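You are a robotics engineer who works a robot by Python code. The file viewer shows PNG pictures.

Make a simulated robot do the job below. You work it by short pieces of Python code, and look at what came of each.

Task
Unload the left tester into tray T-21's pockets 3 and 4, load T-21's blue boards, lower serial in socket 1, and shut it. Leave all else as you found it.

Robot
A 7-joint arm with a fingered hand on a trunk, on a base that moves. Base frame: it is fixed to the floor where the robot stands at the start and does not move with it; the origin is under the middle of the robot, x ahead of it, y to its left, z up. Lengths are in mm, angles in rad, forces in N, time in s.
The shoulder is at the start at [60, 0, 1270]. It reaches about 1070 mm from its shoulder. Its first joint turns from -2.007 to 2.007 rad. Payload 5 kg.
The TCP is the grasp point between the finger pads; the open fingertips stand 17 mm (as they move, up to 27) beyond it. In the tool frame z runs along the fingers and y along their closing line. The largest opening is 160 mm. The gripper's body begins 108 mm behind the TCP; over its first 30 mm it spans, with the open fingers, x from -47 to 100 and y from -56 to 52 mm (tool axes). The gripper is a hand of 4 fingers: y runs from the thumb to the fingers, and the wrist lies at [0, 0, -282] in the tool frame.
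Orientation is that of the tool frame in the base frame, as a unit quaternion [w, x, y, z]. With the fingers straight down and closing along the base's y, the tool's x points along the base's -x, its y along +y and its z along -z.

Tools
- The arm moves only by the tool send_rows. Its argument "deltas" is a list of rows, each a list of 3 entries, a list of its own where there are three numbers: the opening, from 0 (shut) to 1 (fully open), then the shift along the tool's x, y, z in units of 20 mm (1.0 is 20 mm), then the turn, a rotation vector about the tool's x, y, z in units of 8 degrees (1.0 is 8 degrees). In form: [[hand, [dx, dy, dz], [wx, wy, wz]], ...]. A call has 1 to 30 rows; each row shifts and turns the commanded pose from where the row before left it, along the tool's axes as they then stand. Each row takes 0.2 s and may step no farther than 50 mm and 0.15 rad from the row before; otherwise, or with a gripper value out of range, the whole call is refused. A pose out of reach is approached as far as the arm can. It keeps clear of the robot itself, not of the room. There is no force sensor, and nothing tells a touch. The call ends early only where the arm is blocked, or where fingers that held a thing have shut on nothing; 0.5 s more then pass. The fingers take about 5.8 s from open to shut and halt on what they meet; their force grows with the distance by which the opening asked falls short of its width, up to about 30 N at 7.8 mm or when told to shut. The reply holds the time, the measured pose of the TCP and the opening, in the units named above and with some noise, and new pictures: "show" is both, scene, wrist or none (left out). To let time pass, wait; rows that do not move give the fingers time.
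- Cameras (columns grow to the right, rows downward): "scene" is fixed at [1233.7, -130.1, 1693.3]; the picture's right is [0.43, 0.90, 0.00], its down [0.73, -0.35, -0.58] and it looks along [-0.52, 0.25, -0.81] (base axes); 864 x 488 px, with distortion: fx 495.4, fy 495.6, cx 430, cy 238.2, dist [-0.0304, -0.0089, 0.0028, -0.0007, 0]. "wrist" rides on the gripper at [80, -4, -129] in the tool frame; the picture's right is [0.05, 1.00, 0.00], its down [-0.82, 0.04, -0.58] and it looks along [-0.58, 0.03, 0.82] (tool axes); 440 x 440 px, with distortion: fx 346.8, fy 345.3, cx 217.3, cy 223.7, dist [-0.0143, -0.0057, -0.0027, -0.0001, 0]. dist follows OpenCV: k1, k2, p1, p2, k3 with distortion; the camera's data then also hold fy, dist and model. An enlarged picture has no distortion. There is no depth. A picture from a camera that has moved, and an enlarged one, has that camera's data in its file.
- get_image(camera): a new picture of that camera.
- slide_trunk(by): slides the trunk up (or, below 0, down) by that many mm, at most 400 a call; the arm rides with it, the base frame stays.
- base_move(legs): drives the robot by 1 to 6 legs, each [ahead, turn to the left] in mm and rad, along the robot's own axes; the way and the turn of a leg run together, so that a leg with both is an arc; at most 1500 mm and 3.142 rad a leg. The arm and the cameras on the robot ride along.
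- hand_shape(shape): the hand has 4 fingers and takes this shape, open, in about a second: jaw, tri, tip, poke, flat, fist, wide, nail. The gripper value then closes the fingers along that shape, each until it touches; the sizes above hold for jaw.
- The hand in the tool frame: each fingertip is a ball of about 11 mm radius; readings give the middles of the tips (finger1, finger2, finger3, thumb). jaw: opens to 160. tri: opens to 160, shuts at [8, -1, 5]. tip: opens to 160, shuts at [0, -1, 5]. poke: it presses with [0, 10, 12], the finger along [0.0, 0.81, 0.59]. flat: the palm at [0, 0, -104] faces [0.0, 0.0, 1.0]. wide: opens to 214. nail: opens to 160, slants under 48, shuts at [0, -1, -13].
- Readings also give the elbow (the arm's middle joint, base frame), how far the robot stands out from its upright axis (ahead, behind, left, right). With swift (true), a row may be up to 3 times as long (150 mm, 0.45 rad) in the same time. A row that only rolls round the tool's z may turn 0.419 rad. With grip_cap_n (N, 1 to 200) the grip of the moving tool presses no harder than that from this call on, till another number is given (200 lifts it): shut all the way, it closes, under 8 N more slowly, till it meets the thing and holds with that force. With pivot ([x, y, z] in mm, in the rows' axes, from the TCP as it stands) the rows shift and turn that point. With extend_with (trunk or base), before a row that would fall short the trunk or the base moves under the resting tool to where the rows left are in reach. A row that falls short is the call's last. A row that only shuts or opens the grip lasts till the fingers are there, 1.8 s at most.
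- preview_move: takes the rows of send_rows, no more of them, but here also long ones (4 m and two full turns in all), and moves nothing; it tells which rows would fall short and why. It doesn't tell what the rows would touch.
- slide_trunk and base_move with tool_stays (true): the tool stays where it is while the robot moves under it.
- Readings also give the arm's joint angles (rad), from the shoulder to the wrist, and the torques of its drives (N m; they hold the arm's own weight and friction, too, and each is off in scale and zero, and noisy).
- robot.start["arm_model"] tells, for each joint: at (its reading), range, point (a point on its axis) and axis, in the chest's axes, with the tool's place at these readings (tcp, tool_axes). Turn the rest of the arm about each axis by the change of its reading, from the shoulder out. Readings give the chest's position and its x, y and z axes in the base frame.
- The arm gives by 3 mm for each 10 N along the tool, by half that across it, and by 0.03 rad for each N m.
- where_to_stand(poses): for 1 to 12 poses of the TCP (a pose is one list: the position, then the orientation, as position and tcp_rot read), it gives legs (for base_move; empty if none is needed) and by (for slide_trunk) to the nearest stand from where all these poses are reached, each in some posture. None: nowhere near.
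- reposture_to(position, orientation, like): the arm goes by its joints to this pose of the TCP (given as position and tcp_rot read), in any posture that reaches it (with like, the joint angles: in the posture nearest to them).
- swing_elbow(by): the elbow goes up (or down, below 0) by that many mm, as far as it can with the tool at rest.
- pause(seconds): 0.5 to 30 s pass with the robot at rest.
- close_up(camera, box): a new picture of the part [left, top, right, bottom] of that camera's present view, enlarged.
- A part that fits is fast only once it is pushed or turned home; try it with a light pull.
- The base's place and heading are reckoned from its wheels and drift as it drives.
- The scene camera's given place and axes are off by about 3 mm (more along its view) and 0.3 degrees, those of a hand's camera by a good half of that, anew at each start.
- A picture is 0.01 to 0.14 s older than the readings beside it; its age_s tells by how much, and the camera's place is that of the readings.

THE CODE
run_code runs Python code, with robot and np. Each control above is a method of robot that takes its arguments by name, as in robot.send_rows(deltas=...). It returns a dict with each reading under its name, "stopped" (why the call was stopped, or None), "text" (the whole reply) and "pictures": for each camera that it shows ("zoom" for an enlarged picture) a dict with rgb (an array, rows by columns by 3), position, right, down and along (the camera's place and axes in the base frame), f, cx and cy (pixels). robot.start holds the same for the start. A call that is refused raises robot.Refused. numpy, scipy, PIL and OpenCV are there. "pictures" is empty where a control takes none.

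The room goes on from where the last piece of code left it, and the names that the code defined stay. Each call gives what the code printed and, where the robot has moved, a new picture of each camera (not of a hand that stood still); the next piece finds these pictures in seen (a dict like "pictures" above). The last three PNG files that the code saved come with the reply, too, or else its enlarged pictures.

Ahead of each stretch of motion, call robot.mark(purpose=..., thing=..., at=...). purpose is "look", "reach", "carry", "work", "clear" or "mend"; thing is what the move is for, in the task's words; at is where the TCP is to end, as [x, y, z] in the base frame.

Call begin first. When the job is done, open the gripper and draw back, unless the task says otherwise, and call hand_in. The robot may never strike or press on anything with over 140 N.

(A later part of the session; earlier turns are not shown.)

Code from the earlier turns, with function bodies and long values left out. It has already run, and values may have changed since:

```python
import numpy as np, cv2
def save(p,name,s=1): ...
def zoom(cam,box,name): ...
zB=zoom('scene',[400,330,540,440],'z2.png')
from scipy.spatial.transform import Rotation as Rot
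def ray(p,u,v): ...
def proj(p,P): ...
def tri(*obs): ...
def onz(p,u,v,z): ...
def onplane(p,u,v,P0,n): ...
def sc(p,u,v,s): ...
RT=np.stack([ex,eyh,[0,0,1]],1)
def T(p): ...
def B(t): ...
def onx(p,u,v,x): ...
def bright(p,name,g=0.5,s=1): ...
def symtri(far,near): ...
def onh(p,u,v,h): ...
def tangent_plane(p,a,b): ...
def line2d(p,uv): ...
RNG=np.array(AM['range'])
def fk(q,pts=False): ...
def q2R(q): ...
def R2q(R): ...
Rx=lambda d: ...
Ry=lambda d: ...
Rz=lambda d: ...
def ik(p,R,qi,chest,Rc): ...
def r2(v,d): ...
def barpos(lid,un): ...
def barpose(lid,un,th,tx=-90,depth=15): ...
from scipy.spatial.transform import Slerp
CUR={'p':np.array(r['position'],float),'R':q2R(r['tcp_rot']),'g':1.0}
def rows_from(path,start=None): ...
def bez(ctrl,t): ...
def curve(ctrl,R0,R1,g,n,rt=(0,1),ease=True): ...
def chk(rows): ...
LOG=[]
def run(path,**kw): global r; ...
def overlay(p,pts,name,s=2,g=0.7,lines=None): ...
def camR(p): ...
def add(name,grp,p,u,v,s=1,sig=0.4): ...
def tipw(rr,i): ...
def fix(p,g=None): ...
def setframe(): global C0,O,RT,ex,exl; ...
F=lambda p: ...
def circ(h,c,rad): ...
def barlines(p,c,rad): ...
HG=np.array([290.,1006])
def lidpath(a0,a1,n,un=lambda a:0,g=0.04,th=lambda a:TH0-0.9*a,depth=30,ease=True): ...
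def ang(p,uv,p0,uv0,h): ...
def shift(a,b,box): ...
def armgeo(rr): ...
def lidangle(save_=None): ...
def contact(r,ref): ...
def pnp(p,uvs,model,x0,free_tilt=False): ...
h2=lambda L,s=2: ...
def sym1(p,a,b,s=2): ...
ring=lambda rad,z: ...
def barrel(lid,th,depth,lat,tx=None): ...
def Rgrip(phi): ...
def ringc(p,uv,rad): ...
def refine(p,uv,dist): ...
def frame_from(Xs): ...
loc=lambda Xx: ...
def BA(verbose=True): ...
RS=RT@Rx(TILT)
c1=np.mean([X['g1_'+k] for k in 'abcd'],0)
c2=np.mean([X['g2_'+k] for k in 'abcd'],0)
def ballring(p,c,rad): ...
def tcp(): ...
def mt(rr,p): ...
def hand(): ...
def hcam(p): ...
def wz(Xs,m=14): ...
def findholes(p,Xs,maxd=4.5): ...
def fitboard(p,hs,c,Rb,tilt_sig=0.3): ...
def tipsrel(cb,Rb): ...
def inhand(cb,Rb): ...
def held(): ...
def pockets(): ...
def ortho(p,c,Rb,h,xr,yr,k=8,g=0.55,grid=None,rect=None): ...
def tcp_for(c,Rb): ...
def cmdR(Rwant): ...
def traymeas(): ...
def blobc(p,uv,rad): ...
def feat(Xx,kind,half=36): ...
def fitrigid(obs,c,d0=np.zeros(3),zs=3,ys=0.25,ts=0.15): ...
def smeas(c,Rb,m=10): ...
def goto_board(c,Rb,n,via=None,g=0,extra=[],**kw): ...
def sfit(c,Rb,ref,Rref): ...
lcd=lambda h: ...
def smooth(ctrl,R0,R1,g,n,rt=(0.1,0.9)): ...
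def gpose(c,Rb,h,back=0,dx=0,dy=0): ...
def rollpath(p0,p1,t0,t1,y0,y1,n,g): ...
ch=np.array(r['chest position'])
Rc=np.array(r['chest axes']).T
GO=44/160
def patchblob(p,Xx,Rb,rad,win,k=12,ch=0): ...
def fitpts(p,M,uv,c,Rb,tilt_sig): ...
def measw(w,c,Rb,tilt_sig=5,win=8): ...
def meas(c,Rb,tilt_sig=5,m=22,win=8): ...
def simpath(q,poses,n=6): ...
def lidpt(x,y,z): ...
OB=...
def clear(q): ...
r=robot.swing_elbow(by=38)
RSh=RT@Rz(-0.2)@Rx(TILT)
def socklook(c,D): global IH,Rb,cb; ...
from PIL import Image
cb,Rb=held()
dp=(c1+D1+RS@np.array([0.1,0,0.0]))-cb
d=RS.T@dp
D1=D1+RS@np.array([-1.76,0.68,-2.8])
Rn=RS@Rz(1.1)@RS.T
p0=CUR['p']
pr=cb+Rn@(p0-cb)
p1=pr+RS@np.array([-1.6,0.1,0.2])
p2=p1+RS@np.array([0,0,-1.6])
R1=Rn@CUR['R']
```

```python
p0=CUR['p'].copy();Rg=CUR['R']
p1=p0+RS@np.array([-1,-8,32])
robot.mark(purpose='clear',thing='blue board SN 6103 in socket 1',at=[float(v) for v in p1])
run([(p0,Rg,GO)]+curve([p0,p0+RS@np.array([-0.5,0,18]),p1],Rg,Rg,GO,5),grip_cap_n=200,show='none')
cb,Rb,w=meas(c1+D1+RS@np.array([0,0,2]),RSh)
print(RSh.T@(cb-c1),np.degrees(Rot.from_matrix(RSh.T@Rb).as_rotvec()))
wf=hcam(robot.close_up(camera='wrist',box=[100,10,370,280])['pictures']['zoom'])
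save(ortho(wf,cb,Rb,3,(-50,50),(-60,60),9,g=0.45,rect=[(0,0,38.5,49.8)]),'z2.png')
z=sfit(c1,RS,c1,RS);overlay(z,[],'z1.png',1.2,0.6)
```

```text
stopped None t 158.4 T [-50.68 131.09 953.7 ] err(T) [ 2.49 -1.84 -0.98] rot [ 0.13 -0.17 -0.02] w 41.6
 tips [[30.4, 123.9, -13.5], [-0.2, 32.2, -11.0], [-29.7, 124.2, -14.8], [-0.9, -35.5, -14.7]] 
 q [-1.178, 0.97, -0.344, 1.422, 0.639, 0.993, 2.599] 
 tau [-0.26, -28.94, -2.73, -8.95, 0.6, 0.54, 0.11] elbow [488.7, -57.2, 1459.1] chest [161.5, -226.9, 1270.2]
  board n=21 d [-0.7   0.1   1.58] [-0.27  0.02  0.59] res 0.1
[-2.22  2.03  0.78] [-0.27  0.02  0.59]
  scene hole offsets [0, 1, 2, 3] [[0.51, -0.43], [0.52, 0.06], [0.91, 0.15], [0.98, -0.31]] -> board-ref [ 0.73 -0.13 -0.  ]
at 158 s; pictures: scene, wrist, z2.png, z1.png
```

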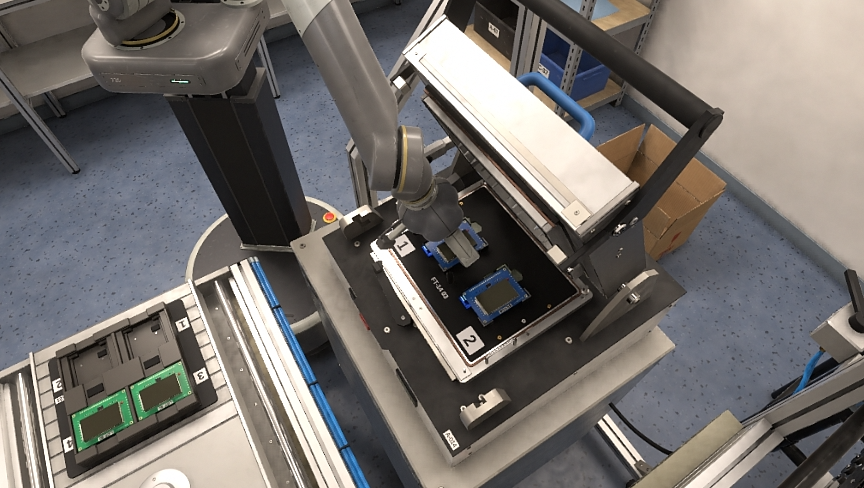

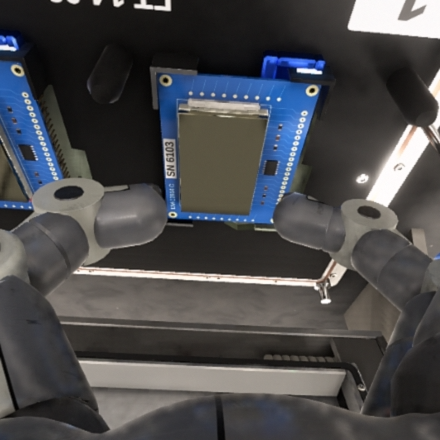

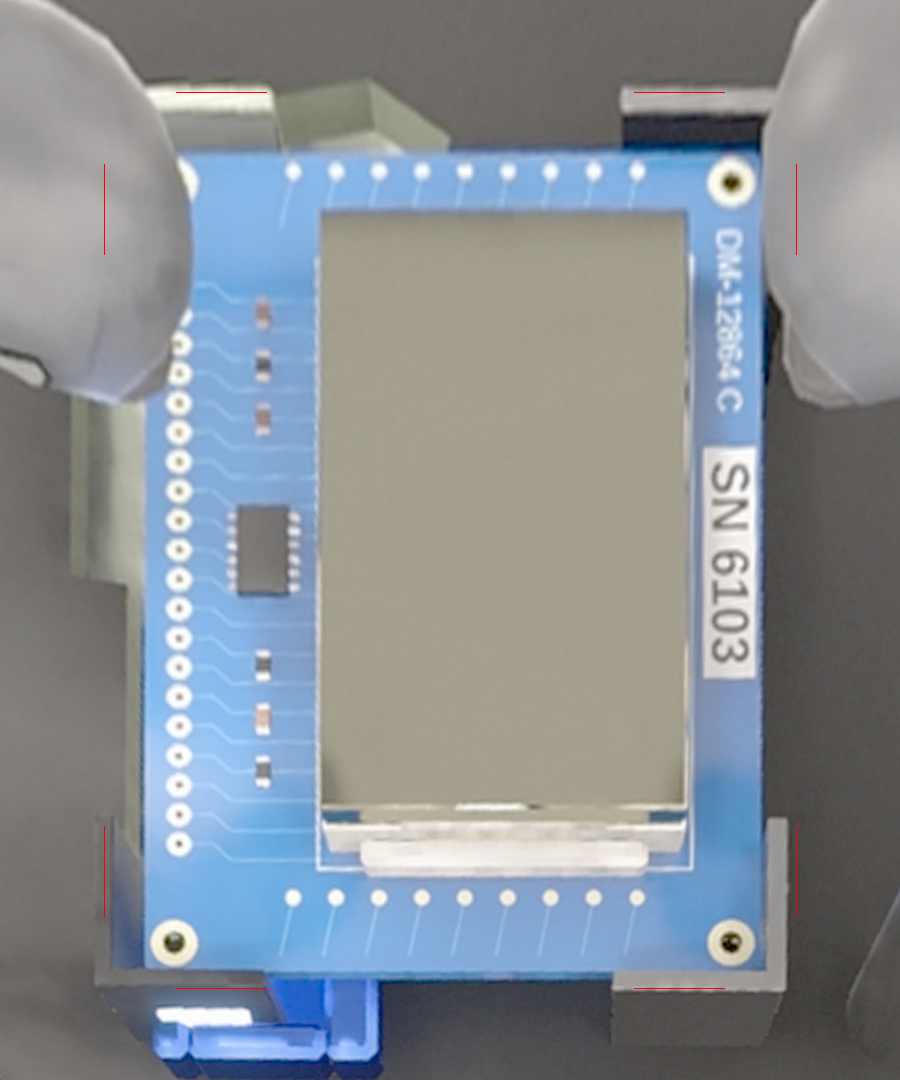

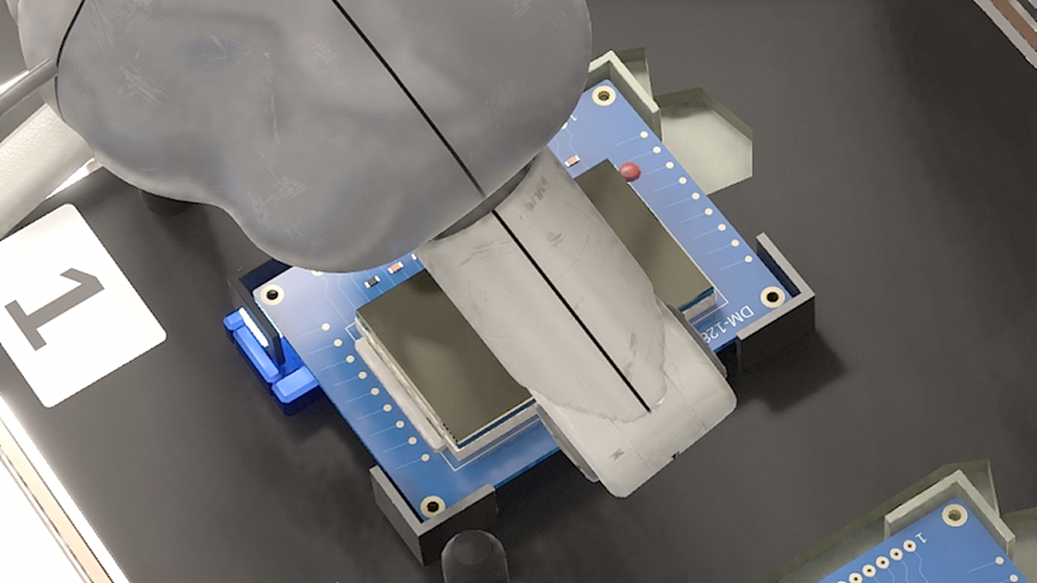

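```python
for l in LOG[:16]: print(l['time_s'],np.round(T(l['position'])),'w',l['width'],l['joint angles'],'elbow',np.round(T(l['elbow'])),'ch',l['chest position'][2], l['joint torques'])
print(RNG.T, OB[[0,-1]] if hasattr(OB,'shape') else OB, len(OB))
print(barpos(70.5,0), T(ch), ch, r['chest position'])
```

```text
5.3 [ -84. -109. 1104.] w 79.0 [0.255, 1.157, 0.597, 1.234, -0.099, 1.892, -2.829] elbow [-410. -283. 1397.] ch 1270.4 [0.55, -29.68, 10.1, -7.35, 2.15, 1.59, -0.06]
8.6 [ -81.  -32. 1078.] w 8.6 [0.253, 1.169, 0.691, 1.407, 0.009, 1.609, -2.707] elbow [-404. -282. 1394.] ch 1270.6 [-0.55, -27.64, 11.38, -6.49, 2.18, 1.76, 0.08]
9.9 [ -83.  -24. 1097.] w 6.9 [0.25, 1.093, 0.696, 1.452, 0.023, 1.571, -2.662] elbow [-410. -268. 1425.] ch 1269.9 [0.15, -28.08, 13.19, -7.42, 3.3, 2.55, -0.03]
13.1 [ -83.  144. 1304.] w 5.9 [-0.22, 0.426, 0.663, 1.468, -0.227, 1.492, -1.894] elbow [-469.  -62. 1611.] ch 1271.4 [-0.63, -19.93, 5.68, -10.51, 1.41, 0.39, -0.08]
13.9 [ -84.  139. 1303.] w 6.1 [-0.244, 0.438, 0.654, 1.45, -0.257, 1.511, -1.871] elbow [-465.  -61. 1608.] ch 1269.4 [-17.04, -34.67, 21.08, -24.31, 1.08, -0.81, 0.04]
15.8 [ -82.  174. 1324.] w 7.1 [0.049, 0.567, 0.838, 1.593, 0.283, 1.422, -2.222] elbow [-457. -131. 1583.] ch 1269.9 [-0.75, -20.56, 10.35, -9.89, 3.28, 1.7, -0.04]
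17.8 [ -82.  282. 1313.] w 6.7 [-0.126, 0.583, 0.852, 1.618, 0.394, 1.196, -2.084] elbow [-430.  -97. 1578.] ch 1269.9 [-0.19, -20.13, 9.61, -9.41, 2.38, 0.82, -0.01]
18.4 [ -81.  304. 1320.] w 7.1 [-0.168, 0.581, 0.853, 1.604, 0.4, 1.168, -2.044] elbow [-427.  -89. 1580.] ch 1271.4 [-0.67, -19.53, 8.89, -10.15, 2.11, 0.78, 0.04]
19.2 [ -81.  324. 1321.] w 6.5 [-0.209, 0.581, 0.85, 1.59, 0.408, 1.133, -2.004] elbow [-423.  -80. 1580.] ch 1271.3 [-0.27, -19.53, 8.47, -9.1, 1.84, 0.51, -0.01]
19.9 [ -80.  347. 1323.] w 7.7 [-0.257, 0.59, 0.846, 1.569, 0.412, 1.101, -1.965] elbow [-418.  -70. 1579.] ch 1271.3 [0.39, -20.39, 9.22, -10.13, 1.95, 0.58, -0.02]
20.5 [ -79.  365. 1327.] w 8.5 [-0.309, 0.593, 0.824, 1.55, 0.436, 1.08, -1.946] elbow [-413.  -58. 1576.] ch 1271.4 [-4.0, -20.57, 11.69, -9.11, 2.29, 0.49, -0.02]
21.1 [ -79.  366. 1327.] w 5.4 [-0.309, 0.597, 0.826, 1.55, 0.442, 1.075, -1.946] elbow [-413.  -57. 1575.] ch 1270.7 [-8.32, -20.23, 14.88, -9.06, 3.05, 0.5, -0.08]
27.4 [ -49.    5. 1101.] w 53.8 [-0.208, 0.77, 0.243, 1.491, 0.185, 1.401, -0.963] elbow [-375. -126. 1521.] ch 1269.7 [-0.74, -26.52, 4.63, -8.75, 1.53, 0.88, -0.03]
57.2 [ 79. 129. 978.] w 47.6 [-0.796, 1.262, 0.134, 0.747, 0.099, 1.248, -0.335] elbow [-282. -110. 1352.] ch 1270.2 [0.27, -33.99, 4.23, -10.7, 1.24, 0.24, -0.15]
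58.8 [ 79. 146. 923.] w 47.6 [-0.824, 1.388, 0.138, 0.635, 0.103, 1.222, -0.321] elbow [-278. -101. 1301.] ch 1270.2 [0.57, -33.18, 2.88, -9.77, 0.78, 0.12, -0.06]
60.5 [ 77. 146. 924.] w 32.7 [-0.82, 1.375, 0.141, 0.661, 0.108, 1.204, -0.321] elbow [-279.  -99. 1309.] ch 1270.2 [-0.49, -32.28, 3.02, -8.82, 0.8, 0.17, -0.08]
[[-1.95 -0.31 -2.57  0.03 -2.86 -2.86 -3.  ]
 [ 1.95  2.71  2.57  2.57  2.86  2.86  3.  ]] [array([-204.  ,   78.03, 1204.88]), array([-170.  ,   89.28, 1220.45]), array([-191.  ,  118.8 , 1263.94]), array([-200.  ,  123.27, 1242.14]), array([-144.  ,  121.54, 1216.02]), array([-132.  ,  121.54, 1216.02]), array([-120.  ,  121.54, 1216.02]), array([-108.  ,  121.54, 1216.02]), array([ -96.  ,  121.54, 1216.02]), array([ -84.  ,  121.54, 1216.02]), array([ -72.  ,  121.54, 1216.02]), array([ -60.  ,  121.54, 1216.02]), array([ -48.  ,  121.54, 1216.02]), array([ -36.  ,  121.54, 1216.02]), array([ -24.  ,  121.54, 1216.02]), array([ -12.  ,  121.54, 1216.02]), array([   0.  ,  121.54, 1216.02]), array([  12.  ,  121.54, 1216.02]), array([  24.  ,  121.54, 1216.02]), array([  36.  ,  121.54, 1216.02]), array([  48.  ,  121.54, 1216.02]), array([  60.  ,  121.54, 1216.02]), array([  72.  ,  121.54, 1216.02]), array([  84.  ,  121.54, 1216.02]), array([  96.  ,  121.54, 1216.02]), array([ 108.  ,  121.54, 1216.02]), array([ 120.  ,  121.54, 1216.02]), array([ 132.  ,  121.54, 1216.02]), array([ 144.  ,  121.54, 1216.02]), array([-180.  ,  118.8 , 1263.94]), array([-160.  ,  118.8 , 1263.94]), array([-140.  ,  118.8 , 1263.94]), array([-120.  ,  118.8 , 1263.94]), array([-100.  ,  118.8 , 1263.94]), array([ -80.  ,  118.8 , 1263.94]), array([ -60.  ,  118.8 , 1263.94]), array([ -40.  ,  118.8 , 1263.94]), array([ -20.  ,  118.8 , 1263.94]), array([   0.  ,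  118.8 , 1263.94]), array([  20.  ,  118.8 , 1263.94]), array([  40.  ,  118.8 , 1263.94]), array([  60.  ,  118.8 , 1263.94]), array([  80.  ,  118.8 , 1263.94]), array([ 100.  ,  118.8 , 1263.94]), array([ 120.  ,  118.8 , 1263.94]), array([ 140.  ,  118.8 , 1263.94]), array([ 160.  ,  118.8 , 1263.94]), array([ 180.  ,  118.8 , 1263.94])] 48
[ 246.74 1367.81] [-704.73 -149.75 1269.3 ] [ 161.  -227.  1269.3] [161.5, -226.9, 1270.2]
at 158 s; pictures: none, as the robot has not moved
```

```python
contact(LOG[4],np.array(LOG[3]['joint torques']))
FL=np.diag([-1.,-1,1])
def bar2(lid,th,depth,lat=0,tx=-85):
    p,R=barrel(lid,th,depth,lat,tx);return p,R@FL
ppre,Rpre=bar2(70.5,66,-45,2)
sl=Slerp([0,1],Rot.from_matrix([CUR['R'],Rpre]))
print('total turn',np.degrees(Rot.from_matrix(Rpre@CUR['R'].T).magnitude()))
pm=B([-62,20,1060]);Rm=sl(0.3).as_matrix()
pa=curve([CUR['p'],CUR['p']+RT@np.array([0,-15,45]),pm+RT@np.array([0,25,-40]),pm],CUR['R'],Rm,GO,10,rt=(0.15,1))
pb=curve([pm,B([-75,-30,1200]),B([-85,20,1470]),ppre],Rm,Rpre,0.33,20,rt=(0,0.8))
pc=[(*bar2(a,66+6*(70.5-a)/70.5,32),0.04) for a in np.linspace(70.5,0,8)]
q=np.array(r['joint angles'])
al=pa+pb+pc
for (p,R,g),(qq,e) in zip(al,simpath(q,[(p,R) for p,R,g in al],2)):
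    o=fk(qq,True)[2]
    print(np.round(T(p)),'z',np.round(RT.T@R[:,2],2),'wrist',np.round(T(p-282*R[:,2])),'elb',np.round(T(ch+Rc@o[3])),'clr',clear(qq)[1],np.round(qq,2),round(e,1))
```

```text
[-16.41 -14.74  15.4  -13.8   -0.33  -1.2    0.12]
fore 0.2 [-388.37  -50.08 1596.67] F(T) [-119.77  -52.33 -173.21] 217 res [-2.44 -0.79 -6.73  0.    0.33  1.2  -0.12]
fore 0.4 [-311.79  -33.35 1586.68] F(T) [-68.44 -48.97 -90.56] 124 res [-1.98 -0.64 -4.09  0.    0.33  1.2  -0.12]
fore 0.6 [-235.2   -16.62 1576.69] F(T) [-48.78 -41.81 -62.02] 89 res [-1.43 -0.47 -2.54  0.    0.33  1.2  -0.12]
fore 0.8 [-158.62    0.12 1566.69] F(T) [-37.96 -35.82 -47.34] 70 res [-0.96 -0.31 -1.54  0.    0.33  1.2  -0.12]
fore 1 [ -82.03   16.85 1556.7 ] F(T) [-31.02 -31.12 -38.35] 58 res [-0.57 -0.19 -0.85  0.    0.33  1.2  -0.12]
hand 0.3 [ -82.76   53.44 1480.56] F(T) [-22.81 -30.67 -33.22] 51 res [ 0.35  0.23 -0.11  0.    3.48  0.6  -0.12]
hand 0.63 [ -83.56   93.69 1396.81] F(T) [-15.69 -28.38 -29.95] 44 res [ 1.87  0.97  0.17  0.14  6.5   0.8  -0.12]
hand 1 [ -84.46  138.81 1302.9 ] F(T) [-11.1  -24.9  -27.71] 39 res [ 3.91  2.23 -0.15  0.18  9.18  1.31 -0.12]
total turn 97.39679343076132
[-53. 129. 963.] z [-0.    0.37 -0.93] wrist [ -53.   26. 1225.] elb [-365.  -16. 1464.] clr 96 [-1.18  0.95 -0.35  1.43  0.62  1.01  2.6 ] 0.0
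[-54. 122. 974.] z [-0.    0.37 -0.93] wrist [ -53.   19. 1236.] elb [-368.  -20. 1472.] clr 103 [-1.18  0.93 -0.36  1.45  0.61  1.02  2.59] 0.0
[-55. 112. 985.] z [ 0.02  0.39 -0.92] wrist [ -60.    2. 1245.] elb [-371.  -32. 1486.] clr 118 [-1.15  0.88 -0.33  1.5   0.63  0.99  2.51] 0.0
[-56.  97. 997.] z [ 0.04  0.41 -0.91] wrist [ -68.  -19. 1254.] elb [-375.  -49. 1501.] clr 139 [-1.1   0.83 -0.3   1.56  0.66  0.96  2.4 ] 0.0
[ -58.   80. 1009.] z [ 0.06  0.44 -0.9 ] wrist [ -76.  -44. 1262.] elb [-378.  -67. 1515.] clr 163 [-1.05  0.79 -0.27  1.61  0.68  0.93  2.28] 0.0
[ -59.   63. 1021.] z [ 0.08  0.47 -0.88] wrist [ -83.  -69. 1269.] elb [-382.  -86. 1527.] clr 185 [-0.99  0.75 -0.24  1.66  0.71  0.92  2.16] 0.0
[ -61.   47. 1032.] z [ 0.1   0.49 -0.86] wrist [ -89.  -92. 1276.] elb [-385. -103. 1537.] clr 205 [-0.94  0.71 -0.21  1.7   0.73  0.92  2.04] 0.0
[ -61.   34. 1043.] z [ 0.11  0.52 -0.85] wrist [ -94. -112. 1282.] elb [-389. -118. 1544.] clr 223 [-0.89  0.69 -0.19  1.73  0.74  0.93  1.94] 0.0
[ -62.   25. 1053.] z [ 0.12  0.54 -0.83] wrist [ -97. -127. 1288.] elb [-392. -129. 1550.] clr 237 [-0.85  0.66 -0.17  1.74  0.75  0.94  1.85] 0.0
[ -62.   20. 1060.] z [ 0.13  0.55 -0.82] wrist [ -99. -136. 1292.] elb [-395. -136. 1554.] clr 247 [-0.82  0.65 -0.16  1.75  0.75  0.95  1.8 ] 0.0
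[ -63.   16. 1072.] z [ 0.14  0.57 -0.81] wrist [-102. -145. 1301.] elb [-400. -143. 1560.] clr 257 [-0.8   0.63 -0.14  1.77  0.75  0.97  1.75] 0.0
[ -64.   12. 1088.] z [ 0.14  0.59 -0.79] wrist [-105. -155. 1312.] elb [-407. -151. 1567.] clr 269 [-0.77  0.6  -0.13  1.78  0.75  0.99  1.68] 0.0
[ -66.    8. 1108.] z [ 0.15  0.61 -0.78] wrist [-108. -166. 1327.] elb [-416. -159. 1574.] clr 283 [-0.74  0.57 -0.11  1.79  0.74  1.03  1.62] 0.0
[ -68.    4. 1131.] z [ 0.16  0.64 -0.75] wrist [-111. -176. 1343.] elb [-426. -167. 1582.] clr 298 [-0.71  0.53 -0.1   1.79  0.73  1.07  1.54] 0.0
[ -69.    2. 1157.] z [ 0.16  0.67 -0.73] wrist [-114. -186. 1362.] elb [-437. -174. 1590.] clr 315 [-0.68  0.5  -0.08  1.79  0.71  1.12  1.47] 0.0
[ -71.    2. 1186.] z [ 0.16  0.7  -0.7 ] wrist [-116. -195. 1383.] elb [-447. -180. 1598.] clr 332 [-0.65  0.46 -0.06  1.78  0.7   1.18  1.4 ] 0.0
[ -73.    4. 1216.] z [ 0.15  0.73 -0.67] wrist [-117. -202. 1405.] elb [-458. -185. 1604.] clr 348 [-0.62  0.43 -0.05  1.77  0.68  1.25  1.32] 0.0
[ -75.    8. 1247.] z [ 0.15  0.76 -0.63] wrist [-117. -206. 1426.] elb [-467. -189. 1609.] clr 363 [-0.6   0.41 -0.02  1.75  0.66  1.31  1.25] 0.0
[ -77.   15. 1278.] z [ 0.14  0.79 -0.6 ] wrist [-115. -207. 1447.] elb [-474. -192. 1613.] clr 374 [-0.58  0.39 -0.    1.72  0.65  1.38  1.18] 0.0
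[ -78.   25. 1307.] z [ 0.12  0.82 -0.57] wrist [-113. -205. 1467.] elb [-479. -193. 1615.] clr 382 [-0.56  0.37  0.02  1.68  0.64  1.44  1.12] 0.0
[ -80.   37. 1334.] z [ 0.1   0.84 -0.53] wrist [-109. -200. 1484.] elb [-481. -194. 1617.] clr 387 [-0.55  0.37  0.04  1.65  0.64  1.49  1.05] 0.0
[ -81.   52. 1357.] z [ 0.08  0.86 -0.5 ] wrist [-104. -191. 1497.] elb [-481. -194. 1616.] clr 388 [-0.55  0.37  0.07  1.61  0.64  1.53  0.99] 0.0
[ -82.   69. 1376.] z [ 0.06  0.88 -0.47] wrist [ -98. -180. 1507.] elb [-478. -193. 1615.] clr 385 [-0.55  0.37  0.1   1.58  0.64  1.56  0.93] 0.0
[ -83.   89. 1389.] z [ 0.03  0.9  -0.44] wrist [ -91. -165. 1512.] elb [-473. -191. 1612.] clr 377 [-0.56  0.39  0.12  1.54  0.65  1.58  0.88] 0.0
[ -84.  109. 1398.] z [ 0.    0.91 -0.41] wrist [ -84. -148. 1514.] elb [-466. -188. 1609.] clr 365 [-0.57  0.41  0.15  1.51  0.67  1.59  0.83] 0.0
[ -84.  131. 1403.] z [ 0.    0.91 -0.41] wrist [ -84. -127. 1517.] elb [-465. -182. 1608.] clr 353 [-0.6   0.41  0.16  1.5   0.69  1.56  0.86] 0.0
[ -85.  152. 1403.] z [ 0.    0.91 -0.41] wrist [ -85. -106. 1517.] elb [-463. -175. 1607.] clr 338 [-0.63  0.42  0.16  1.49  0.71  1.51  0.89] 0.0
[ -85.  172. 1399.] z [ 0.    0.91 -0.41] wrist [ -85.  -85. 1514.] elb [-460. -169. 1605.] clr 323 [-0.66  0.43  0.17  1.48  0.73  1.47  0.92] 0.0
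[ -85.  191. 1394.] z [ 0.    0.91 -0.41] wrist [ -85.  -67. 1509.] elb [-457. -162. 1603.] clr 307 [-0.69  0.44  0.17  1.48  0.75  1.43  0.94] 0.0
[ -85.  206. 1388.] z [ 0.    0.91 -0.41] wrist [ -85.  -51. 1503.] elb [-453. -157. 1600.] clr 293 [-0.72  0.45  0.18  1.47  0.77  1.39  0.95] 0.0
[ -85.  276. 1355.] z [-0.    0.91 -0.41] wrist [ -85.   18. 1469.] elb [-433. -131. 1583.] clr 229 [-0.82  0.53  0.2   1.44  0.85  1.24  1.  ] 0.0
[ -85.  214. 1342.] z [-0.    0.92 -0.39] wrist [ -85.  -46. 1453.] elb [-438. -156. 1591.] clr 250 [-0.71  0.5   0.2   1.54  0.84  1.33  0.86] 0.0
[ -85.  154. 1319.] z [-0.    0.93 -0.38] wrist [ -85. -107. 1426.] elb [-437. -179. 1591.] clr 277 [-0.61  0.5   0.19  1.61  0.81  1.42  0.72] 0.0
[ -85.  100. 1285.] z [-0.    0.93 -0.37] wrist [ -85. -162. 1388.] elb [-427. -201. 1583.] clr 307 [-0.51  0.53  0.19  1.66  0.78  1.5   0.58] 0.0
[ -85.   53. 1243.] z [-0.    0.94 -0.35] wrist [ -85. -211. 1342.] elb [-409. -223. 1567.] clr 335 [-0.43  0.6   0.18  1.69  0.74  1.55  0.45] 0.0
[ -85.   14. 1193.] z [ 0.    0.94 -0.34] wrist [ -85. -252. 1288.] elb [-387. -246. 1543.] clr 357 [-0.36  0.69  0.18  1.7   0.7   1.58  0.33] 0.0
[ -85.  -16. 1137.] z [ 0.    0.95 -0.32] wrist [ -85. -283. 1228.] elb [-362. -269. 1509.] clr 372 [-0.32  0.81  0.18  1.68  0.67  1.59  0.23] 0.0
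[ -85.  -35. 1076.] z [ 0.    0.95 -0.31] wrist [ -85. -303. 1163.] elb [-337. -288. 1467.] clr 382 [-0.28  0.94  0.17  1.63  0.66  1.58  0.15] 0.0
at 158 s; pictures: none, as the robot has not moved
```

```python
robot.mark(purpose='clear',thing='blue board SN 6103 in socket 1',at=[float(v) for v in pm])
run(pa,show='none')
assert not r['stopped']
robot.mark(purpose='reach',thing="left tester's lid handle",at=[float(v) for v in bar2(70.5,66,30)[0]])
r=robot.hand_shape(shape='jaw');CUR['g']=1
print(r['time_s'],T(r['position']),r['width'],r['fingertips'])
z=sfit(c1,RS,c1,RS);z=sfit(c2,RS,c2,RS)
z=robot.close_up(camera='scene',box=[385,195,585,355])['pictures']['zoom'];overlay(z,[],'z1.png',1.8,0.7)
z=lidangle()
```

```text
stopped None t 160.8 T [ -60.72   19.73 1060.2 ] err(T) [ 1.28 -0.27  0.2 ] rot [-0.05  0.13 -0.06] w 41.6
 tips [[30.4, 123.9, -13.5], [-0.2, 32.2, -11.0], [-29.7, 124.2, -14.8], [-0.9, -35.5, -14.7]] 
 q [-0.815, 0.654, -0.148, 1.747, 0.749, 0.953, 1.803] 
 tau [0.15, -23.89, 0.7, -9.34, 0.81, 0.73, 0.03] elbow [469.6, -181.3, 1549.9] chest [161.6, -226.9, 1270.2]
161.7 [ -60.69   20.03 1060.  ] 159.2 [[30.6, 93.2, 4.3], [0.2, 90.7, 5.8], [-29.7, 92.3, 6.6], [-0.5, -90.5, 5.0]]
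  scene hole offsets [0, 1, 2] [[0.52, -0.44], [0.53, 0.05], [0.93, 0.13]] -> board-ref [ 0.66 -0.09  0.  ]
  scene hole offsets [0, 1, 2, 3] [[0.07, 0.57], [0.09, 0.01], [-0.85, 0.01], [-0.86, 0.6]] -> board-ref [-0.39  0.3  -0.  ]
at 162 s; pictures: scene, wrist, z1.png, z2.png
```

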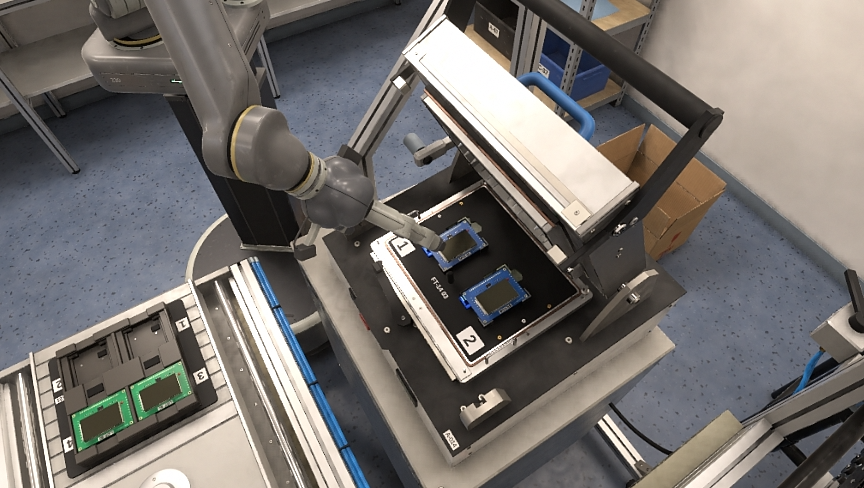

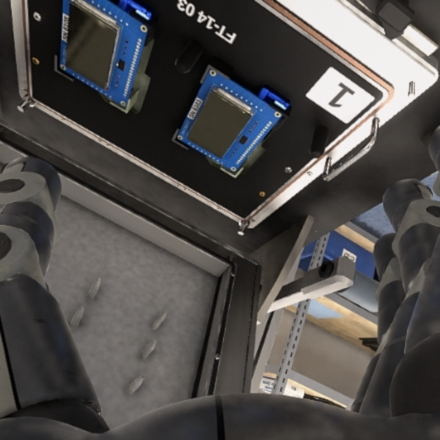

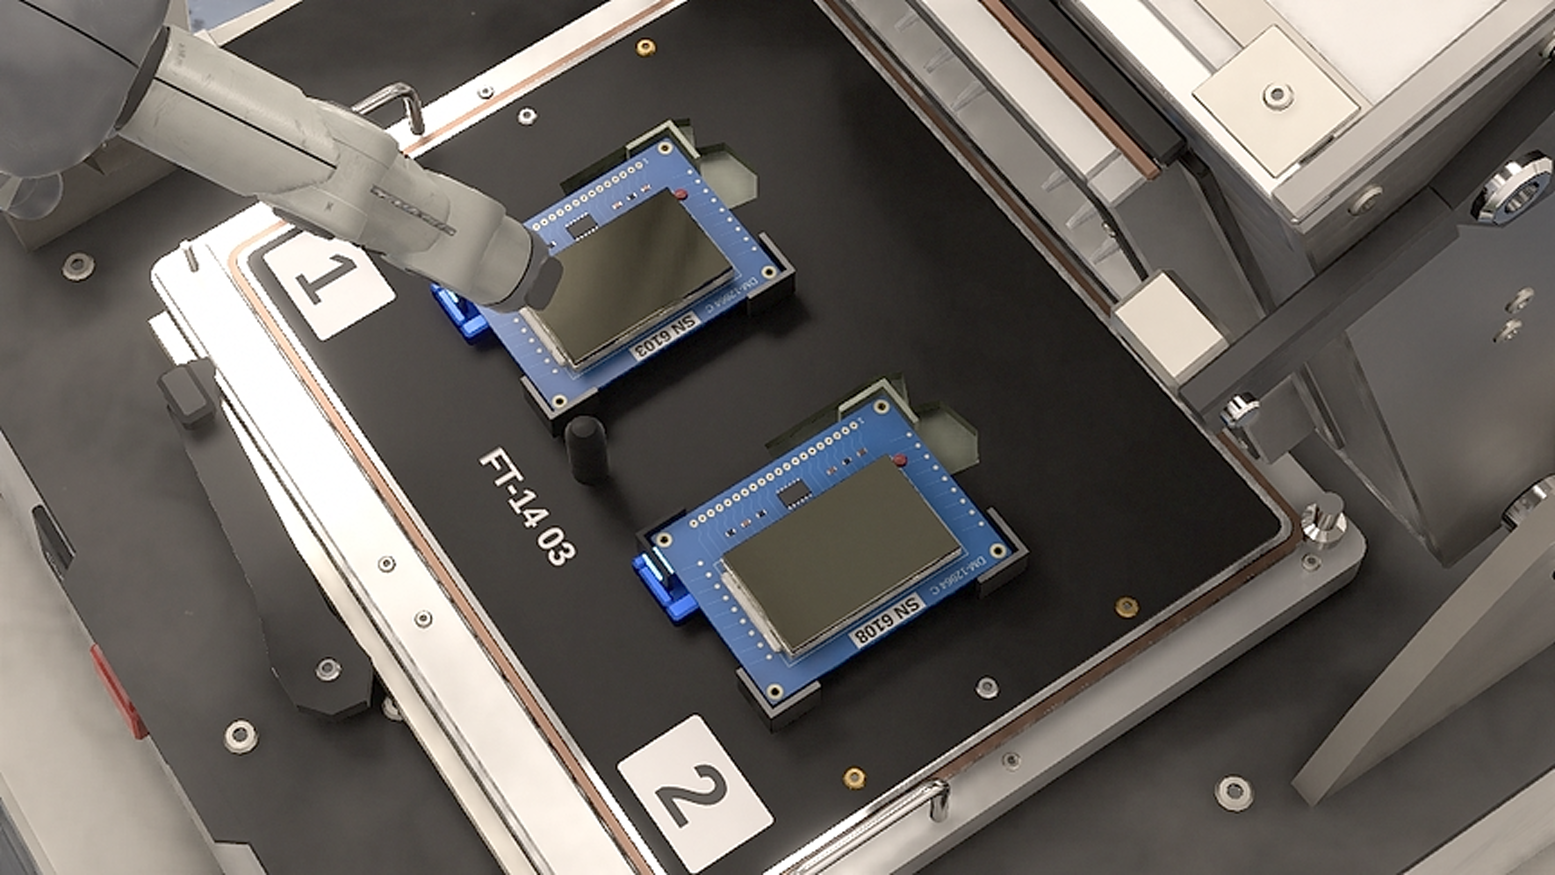

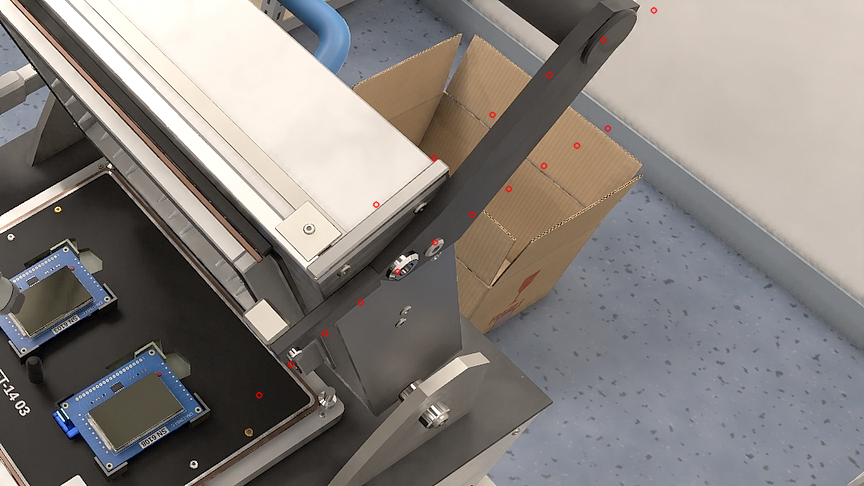

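```python
print(robot.preview_move(deltas=rows_from(pb))['text'])
run(pb,show='none')
w=robot.get_image(camera='wrist')['pictures']['wrist']
b=barpos(70.5,0)
edge=HG+r2(np.array([-311.5,5.7]),70.5)
overlay(hcam(w),[B([x,*b]) for x in range(-205,60,20)]+[B([x,*edge]) for x in range(-190,60,40)],'z1.png',2,0.6)
z=robot.close_up(camera='scene',box=[400,0,640,135])['pictures']['zoom'];overlay(fix(z),[B([x,*b]) for x in range(-205,60,20)],'z2.png',1.3,0.6)
```

```text
every row is in reach
fingertips at the last pose, as now bent (base frame): [[776.0, 161.0, 1301.0], [746.0, 160.0, 1303.0], [716.0, 156.0, 1302.0], [738.0, 232.0, 1468.0]]
stopped None t 166.2 T [ -83.14  205.83 1388.1 ] err(T) [ 1.86 -0.61  0.16] rot [ 0.13 -0.1  -0.1 ] w 51.6
 tips [[29.5, 37.4, 6.5], [-0.8, 37.7, 7.0], [-30.5, 35.9, 6.8], [0.8, -39.4, 3.4]] 
 q [-0.688, 0.459, 0.216, 1.471, 0.761, 1.375, 0.962] 
 tau [-0.11, -22.88, 3.27, -11.47, 2.2, 0.97, 0.05] elbow [413.5, -210.9, 1600.0] chest [161.5, -226.9, 1270.2]
at 166 s; pictures: scene, wrist, z1.png, z2.png
```

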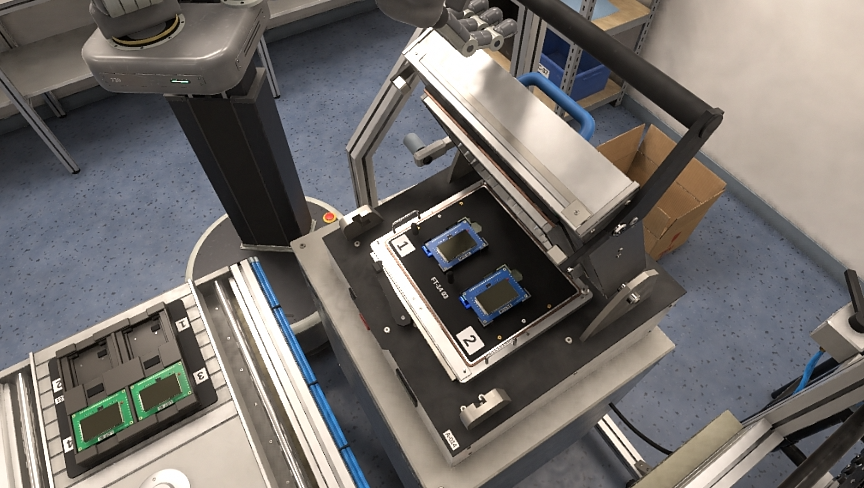

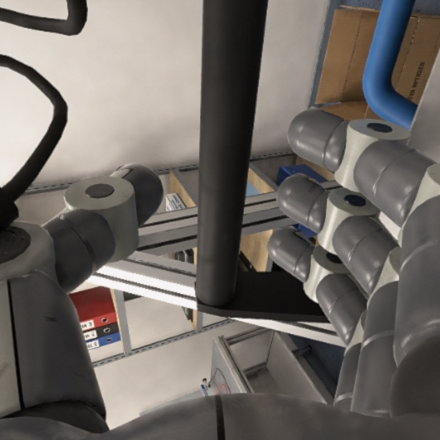

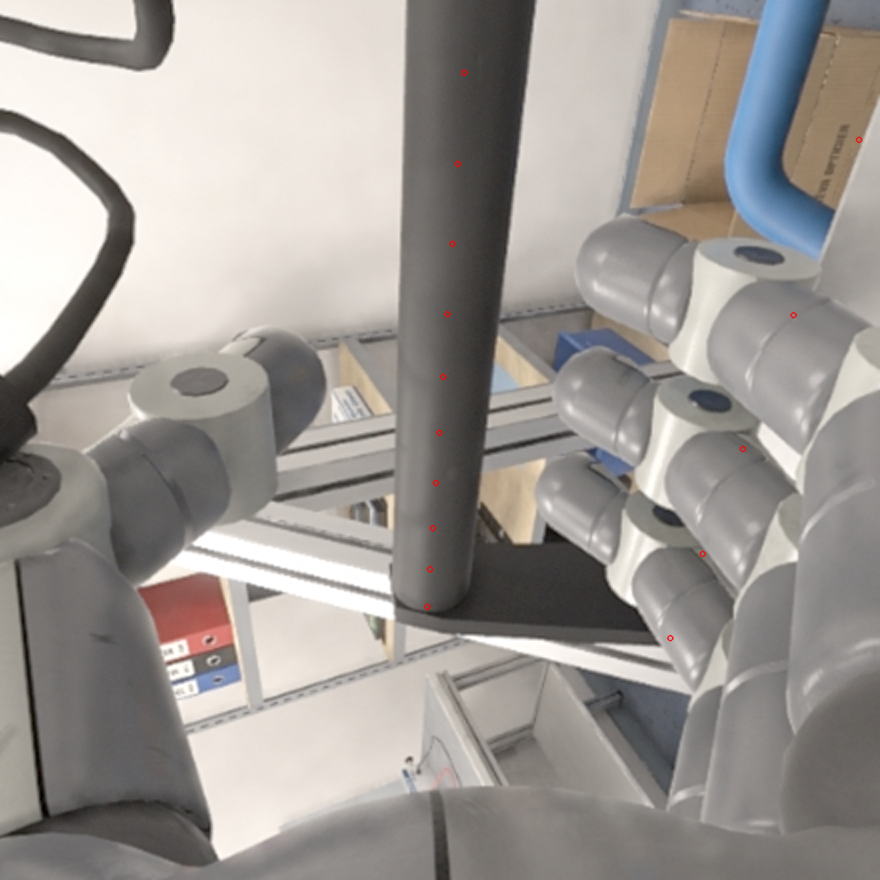

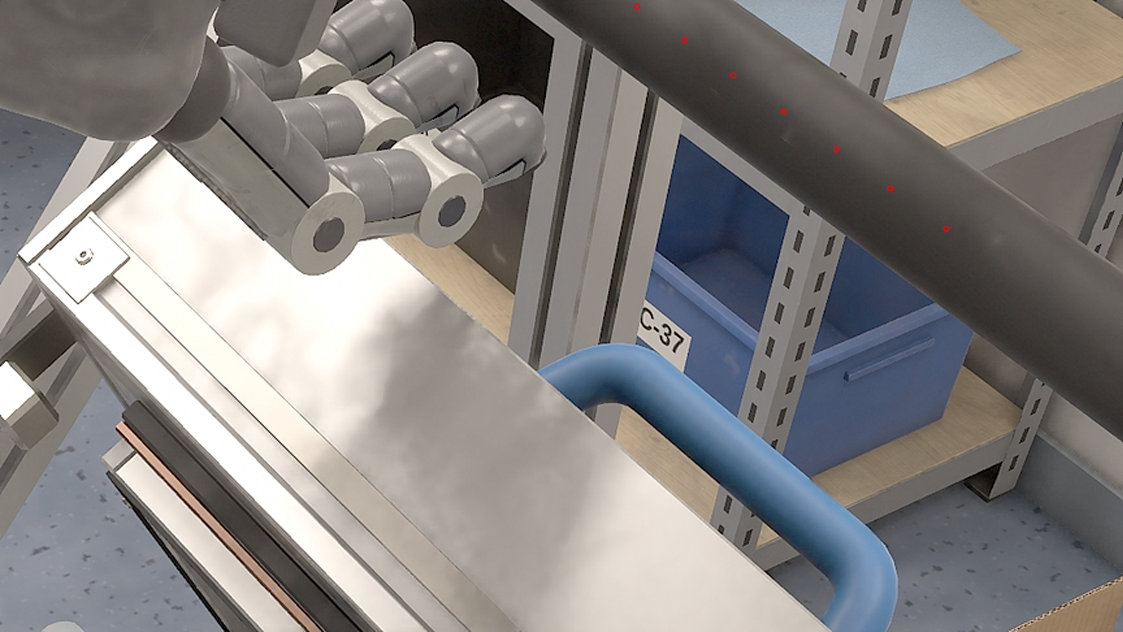

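```python
pt,Rt=hand();zf=fix(z)
for nm,(u,v) in dict(mid=(328,235),dist=(451,212),midlow=(318,274)).items():
    P=onplane(zf,u/1.3,v/1.3,pt+Rt[:,0]*41,Rt[:,0]);print(nm,Rt.T@(P-pt),T(P))
P=onplane(zf,510/1.3,130/1.3,pt+Rt[:,0]*29.5,Rt[:,0]);print('tip',Rt.T@(P-pt))
for d,l in[(10,2),(22,6),(32,0)]:
    p,R=bar2(70.5,66,d,l);print(d,l,'edge in tool',R.T@(B([-85,*edge])-p))
```

```text
mid [ 41.    65.03 -51.89] [ -44.07  132.61 1349.54]
dist [ 41.    55.23 -12.36] [ -43.98  172.73 1342.51]
midlow [ 41.    75.67 -49.71] [ -44.05  130.3  1338.92]
tip [29.5  36.17  8.4 ]
10 2 edge in tool [ -0.    85.06 -33.61]
22 6 edge in tool [ -0.    89.06 -45.61]
32 0 edge in tool [  0.    83.06 -55.61]
at 166 s; pictures: none, as the robot has not moved
```

```python
pg,Rg=bar2(70.5,66,20,1)
pv,_=bar2(70.5,66,0,3)
path=curve([CUR['p'],pv,pg],CUR['R'],Rg,lambda t:0.33 if t<0.5 else 0.04,7)+[(pg,Rg,0.04)]*3
run(path,grip_cap_n=200,show='none')
TAU0=np.array(r['joint torques'])
z=lidangle()
```

```text
stopped None t 168.6 T [ -82.52  269.01 1360.4 ] err(T) [ 2.48  3.59 -0.19] rot [-0.01  0.1   0.02] w 8.1
 tips [[29.7, 6.9, 2.9], [-0.3, 11.0, 5.3], [-29.9, 7.1, 2.7], [-0.6, -6.0, -1.0]] 
 q [-0.778, 0.527, 0.237, 1.44, 0.82, 1.241, 1.011] 
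 tau [2.24, -25.5, 1.79, -11.47, 1.97, 0.78, -0.01] elbow [430.1, -187.6, 1586.7] chest [161.2, -226.0, 1269.2]
at 169 s; pictures: scene, wrist, z2.png
```

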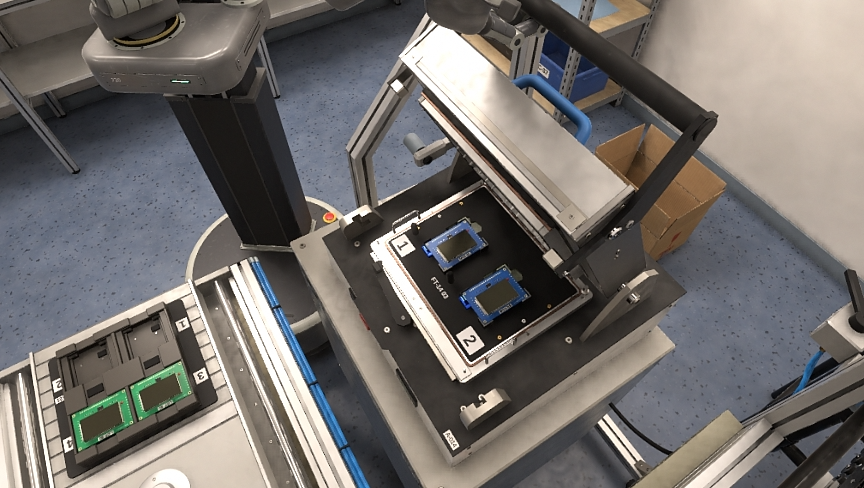

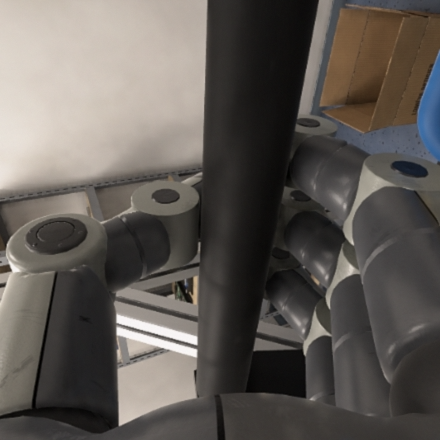

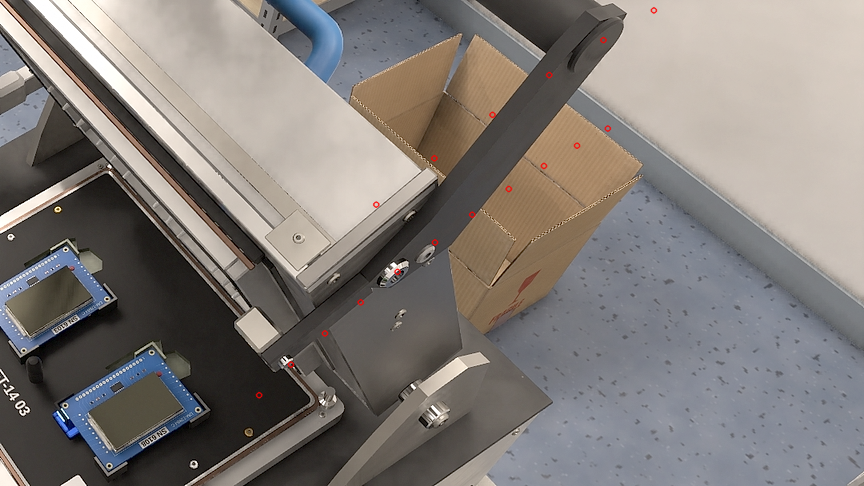

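```python
thf=lambda a:66+6*(69-a)/69
def arc(a0,a1,n,g=0.04,depth=31):
    out=[]
    for i in range(1,n+1):
        t=i/n;t=0.3*t+0.7*(3*t*t-2*t**3);a=a0+(a1-a0)*t;out.append((*bar2(a,thf(a),depth),g))
    return out
path=arc(68.6,3,30)
dp=CUR['p']-bar2(68.6,66,31)[0];print(RT.T@dp)
path=[(p+dp*max(0,1-(i+1)/6),R,g) for i,(p,R,g) in enumerate(path)]
pvw=robot.preview_move(deltas=rows_from(path))['text'];print(pvw);assert 'every row' in pvw
robot.mark(purpose='work',thing="shut the left tester's lid",at=[float(v) for v in bar2(0,72,31)[0]])
run(path,show='none')
zB2=robot.close_up(camera='scene',box=[400,330,540,440])['pictures']['zoom']
Image.fromarray(np.hstack([zB['rgb'],zB2['rgb']])).save('z1.png')
print(shift(zB,zB2,(376,126,416,166)))
```

```text
[-0.    2.33  7.02]
every row is in reach
fingertips at the last pose, as now bent (base frame): [[797.0, -42.0, 1087.0], [767.0, -44.0, 1083.0], [737.0, -48.0, 1087.0], [767.0, -45.0, 1102.0]]
stopped None t 175.1 T [ -82.43  -30.6  1094.9 ] err(T) [2.57 0.78 0.12] rot [-0.33 -0.27 -0.05] w 8.4
 tips [[29.9, 13.9, 6.3], [-0.1, 14.5, 5.9], [-30.2, 12.9, 5.3], [-0.3, -16.8, 3.2]] 
 q [-0.272, 0.899, 0.197, 1.641, 0.651, 1.562, 0.187] 
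 tau [0.04, -26.26, 4.89, -6.99, 1.45, 1.49, -0.03] elbow [528.5, -329.3, 1477.9] chest [160.5, -227.4, 1269.5]
(6, -23, 0.96)
at 175 s; pictures: scene, wrist, z1.png
```

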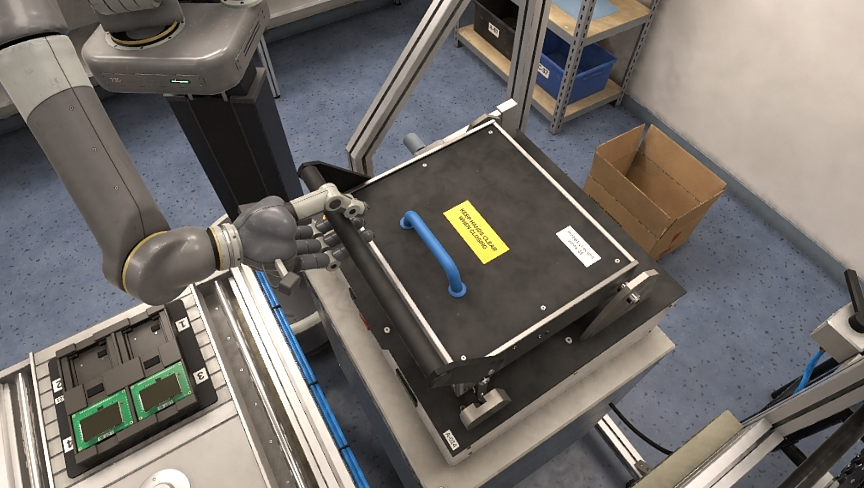

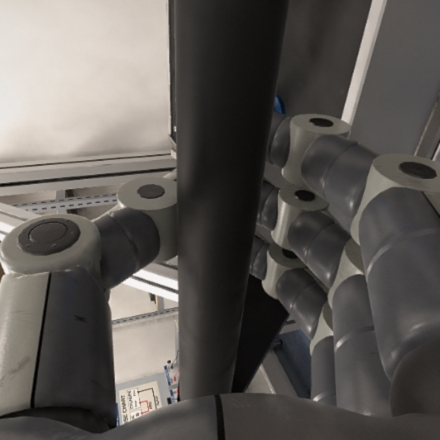

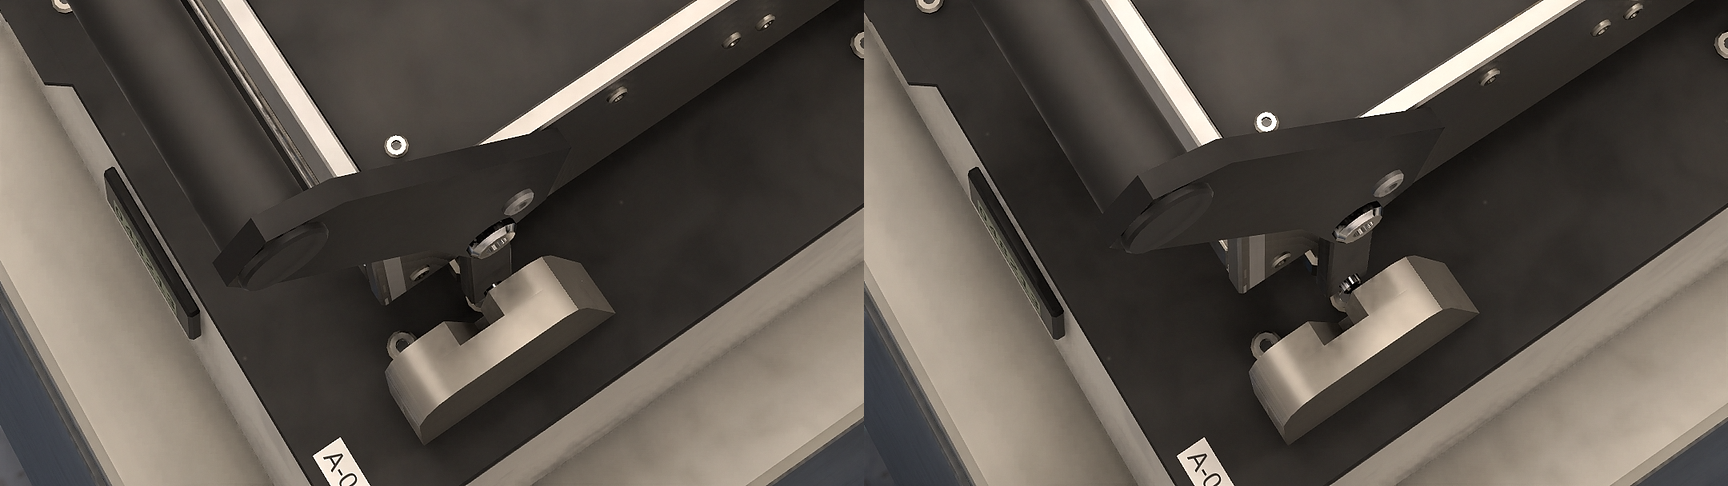

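```python
zf=fix(zB)
def pj(z,P):
    d=P-np.array(z['position']);return np.array([z['cx']+z['f']*(d@np.array(z['right']))/(d@np.array(z['along'])),z['cy']+z['f']*(d@np.array(z['down']))/(d@np.array(z['along']))])
S0=T(onplane(zf,396,146,B([0,-21.5,1011.7]),RS[:,2]));print(S0)
def lidnow():
    z2=robot.close_up(camera='scene',box=[400,330,540,440])['pictures']['zoom'];s=shift(zB,z2,(376,126,416,166))
    aa=np.linspace(-2,6,161);e=[np.linalg.norm(pj(zf,B([S0[0],*(HG+r2(S0[1:]-HG,a))]))-[396+s[0],146+s[1]]) for a in aa]
    Image.fromarray(np.hstack([zB['rgb'],z2['rgb']])).save('z1.png')
    print('shift',s,'bar end',shift(zB,z2,(225,205,335,285)),'block',shift(zB,z2,(520,250,620,340)),'lid',round(aa[np.argmin(e)],2));return aa[np.argmin(e)]
a=lidnow()
aend=3-a-0.3;print(aend);assert -1.5<aend<0.6
run(arc(3,aend,5),show='none')
a=lidnow();contact(r,np.array(LOG[-2]['joint torques']))
```

```text
[ 172.21   -1.94 1014.28]
shift (6, -23, 0.96) bar end (20, -40, 0.86) block (0, 0, 1.0) lid 3.55
-0.8500000000000008
stopped None t 176.5 T [ -83.08  -36.87 1070.3 ] err(T) [ 1.92  0.28 -0.88] rot [ 0.08 -0.06 -0.  ] w 7.8
 tips [[29.9, 13.9, 6.3], [-0.1, 14.5, 5.9], [-30.2, 12.9, 5.3], [0.1, -17.0, 3.2]] 
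 q [-0.262, 0.956, 0.197, 1.616, 0.644, 1.56, 0.159] 
 tau [0.0, -27.07, 4.14, -7.33, 1.38, 1.33, -0.07] elbow [539.5, -333.4, 1463.6] chest [160.6, -227.6, 1269.6]
shift (0, 0, 0.99) bar end (0, 0, 0.96) block (0, 0, 1.0) lid 0.0
[-0.04 -0.81 -0.75 -0.34 -0.07 -0.16 -0.04]
fore 0.2 [-285.7  -297.44 1400.3 ] F(T) [-2.79  1.33 -3.04] 4 res [ 0.22  0.04  0.73 -0.    0.07  0.16  0.04]
fore 0.4 [-235.16 -299.67 1339.59] F(T) [-0.95  0.89 -1.94] 2 res [ 0.31  0.05  0.69 -0.    0.07  0.16  0.04]
fore 0.6 [-184.61 -301.9  1278.88] F(T) [-0.34  0.76 -1.57] 2 res [ 0.36  0.06  0.64 -0.    0.07  0.16  0.04]
fore 0.8 [-134.07 -304.13 1218.16] F(T) [-0.04  0.68 -1.38] 2 res [ 0.39  0.06  0.6  -0.    0.07  0.16  0.04]
fore 1 [ -83.52 -306.36 1157.45] F(T) [ 0.14  0.62 -1.26] 1 res [ 0.41  0.07  0.56 -0.    0.07  0.16  0.04]
hand 0.3 [ -83.39 -225.51 1131.3 ] F(T) [-0.03  0.74 -1.08] 1 res [ 0.46  0.17  0.57 -0.    0.11  0.22  0.04]
hand 0.63 [ -83.24 -136.58 1102.54] F(T) [-0.17  0.79 -0.83] 1 res [0.5  0.3  0.55 0.01 0.15 0.24 0.04]
hand 1 [ -83.08  -36.87 1070.3 ] F(T) [-0.25  0.8  -0.56] 1 res [0.53 0.44 0.51 0.03 0.17 0.22 0.04]
at 176 s; pictures: scene, wrist, z1.png
```

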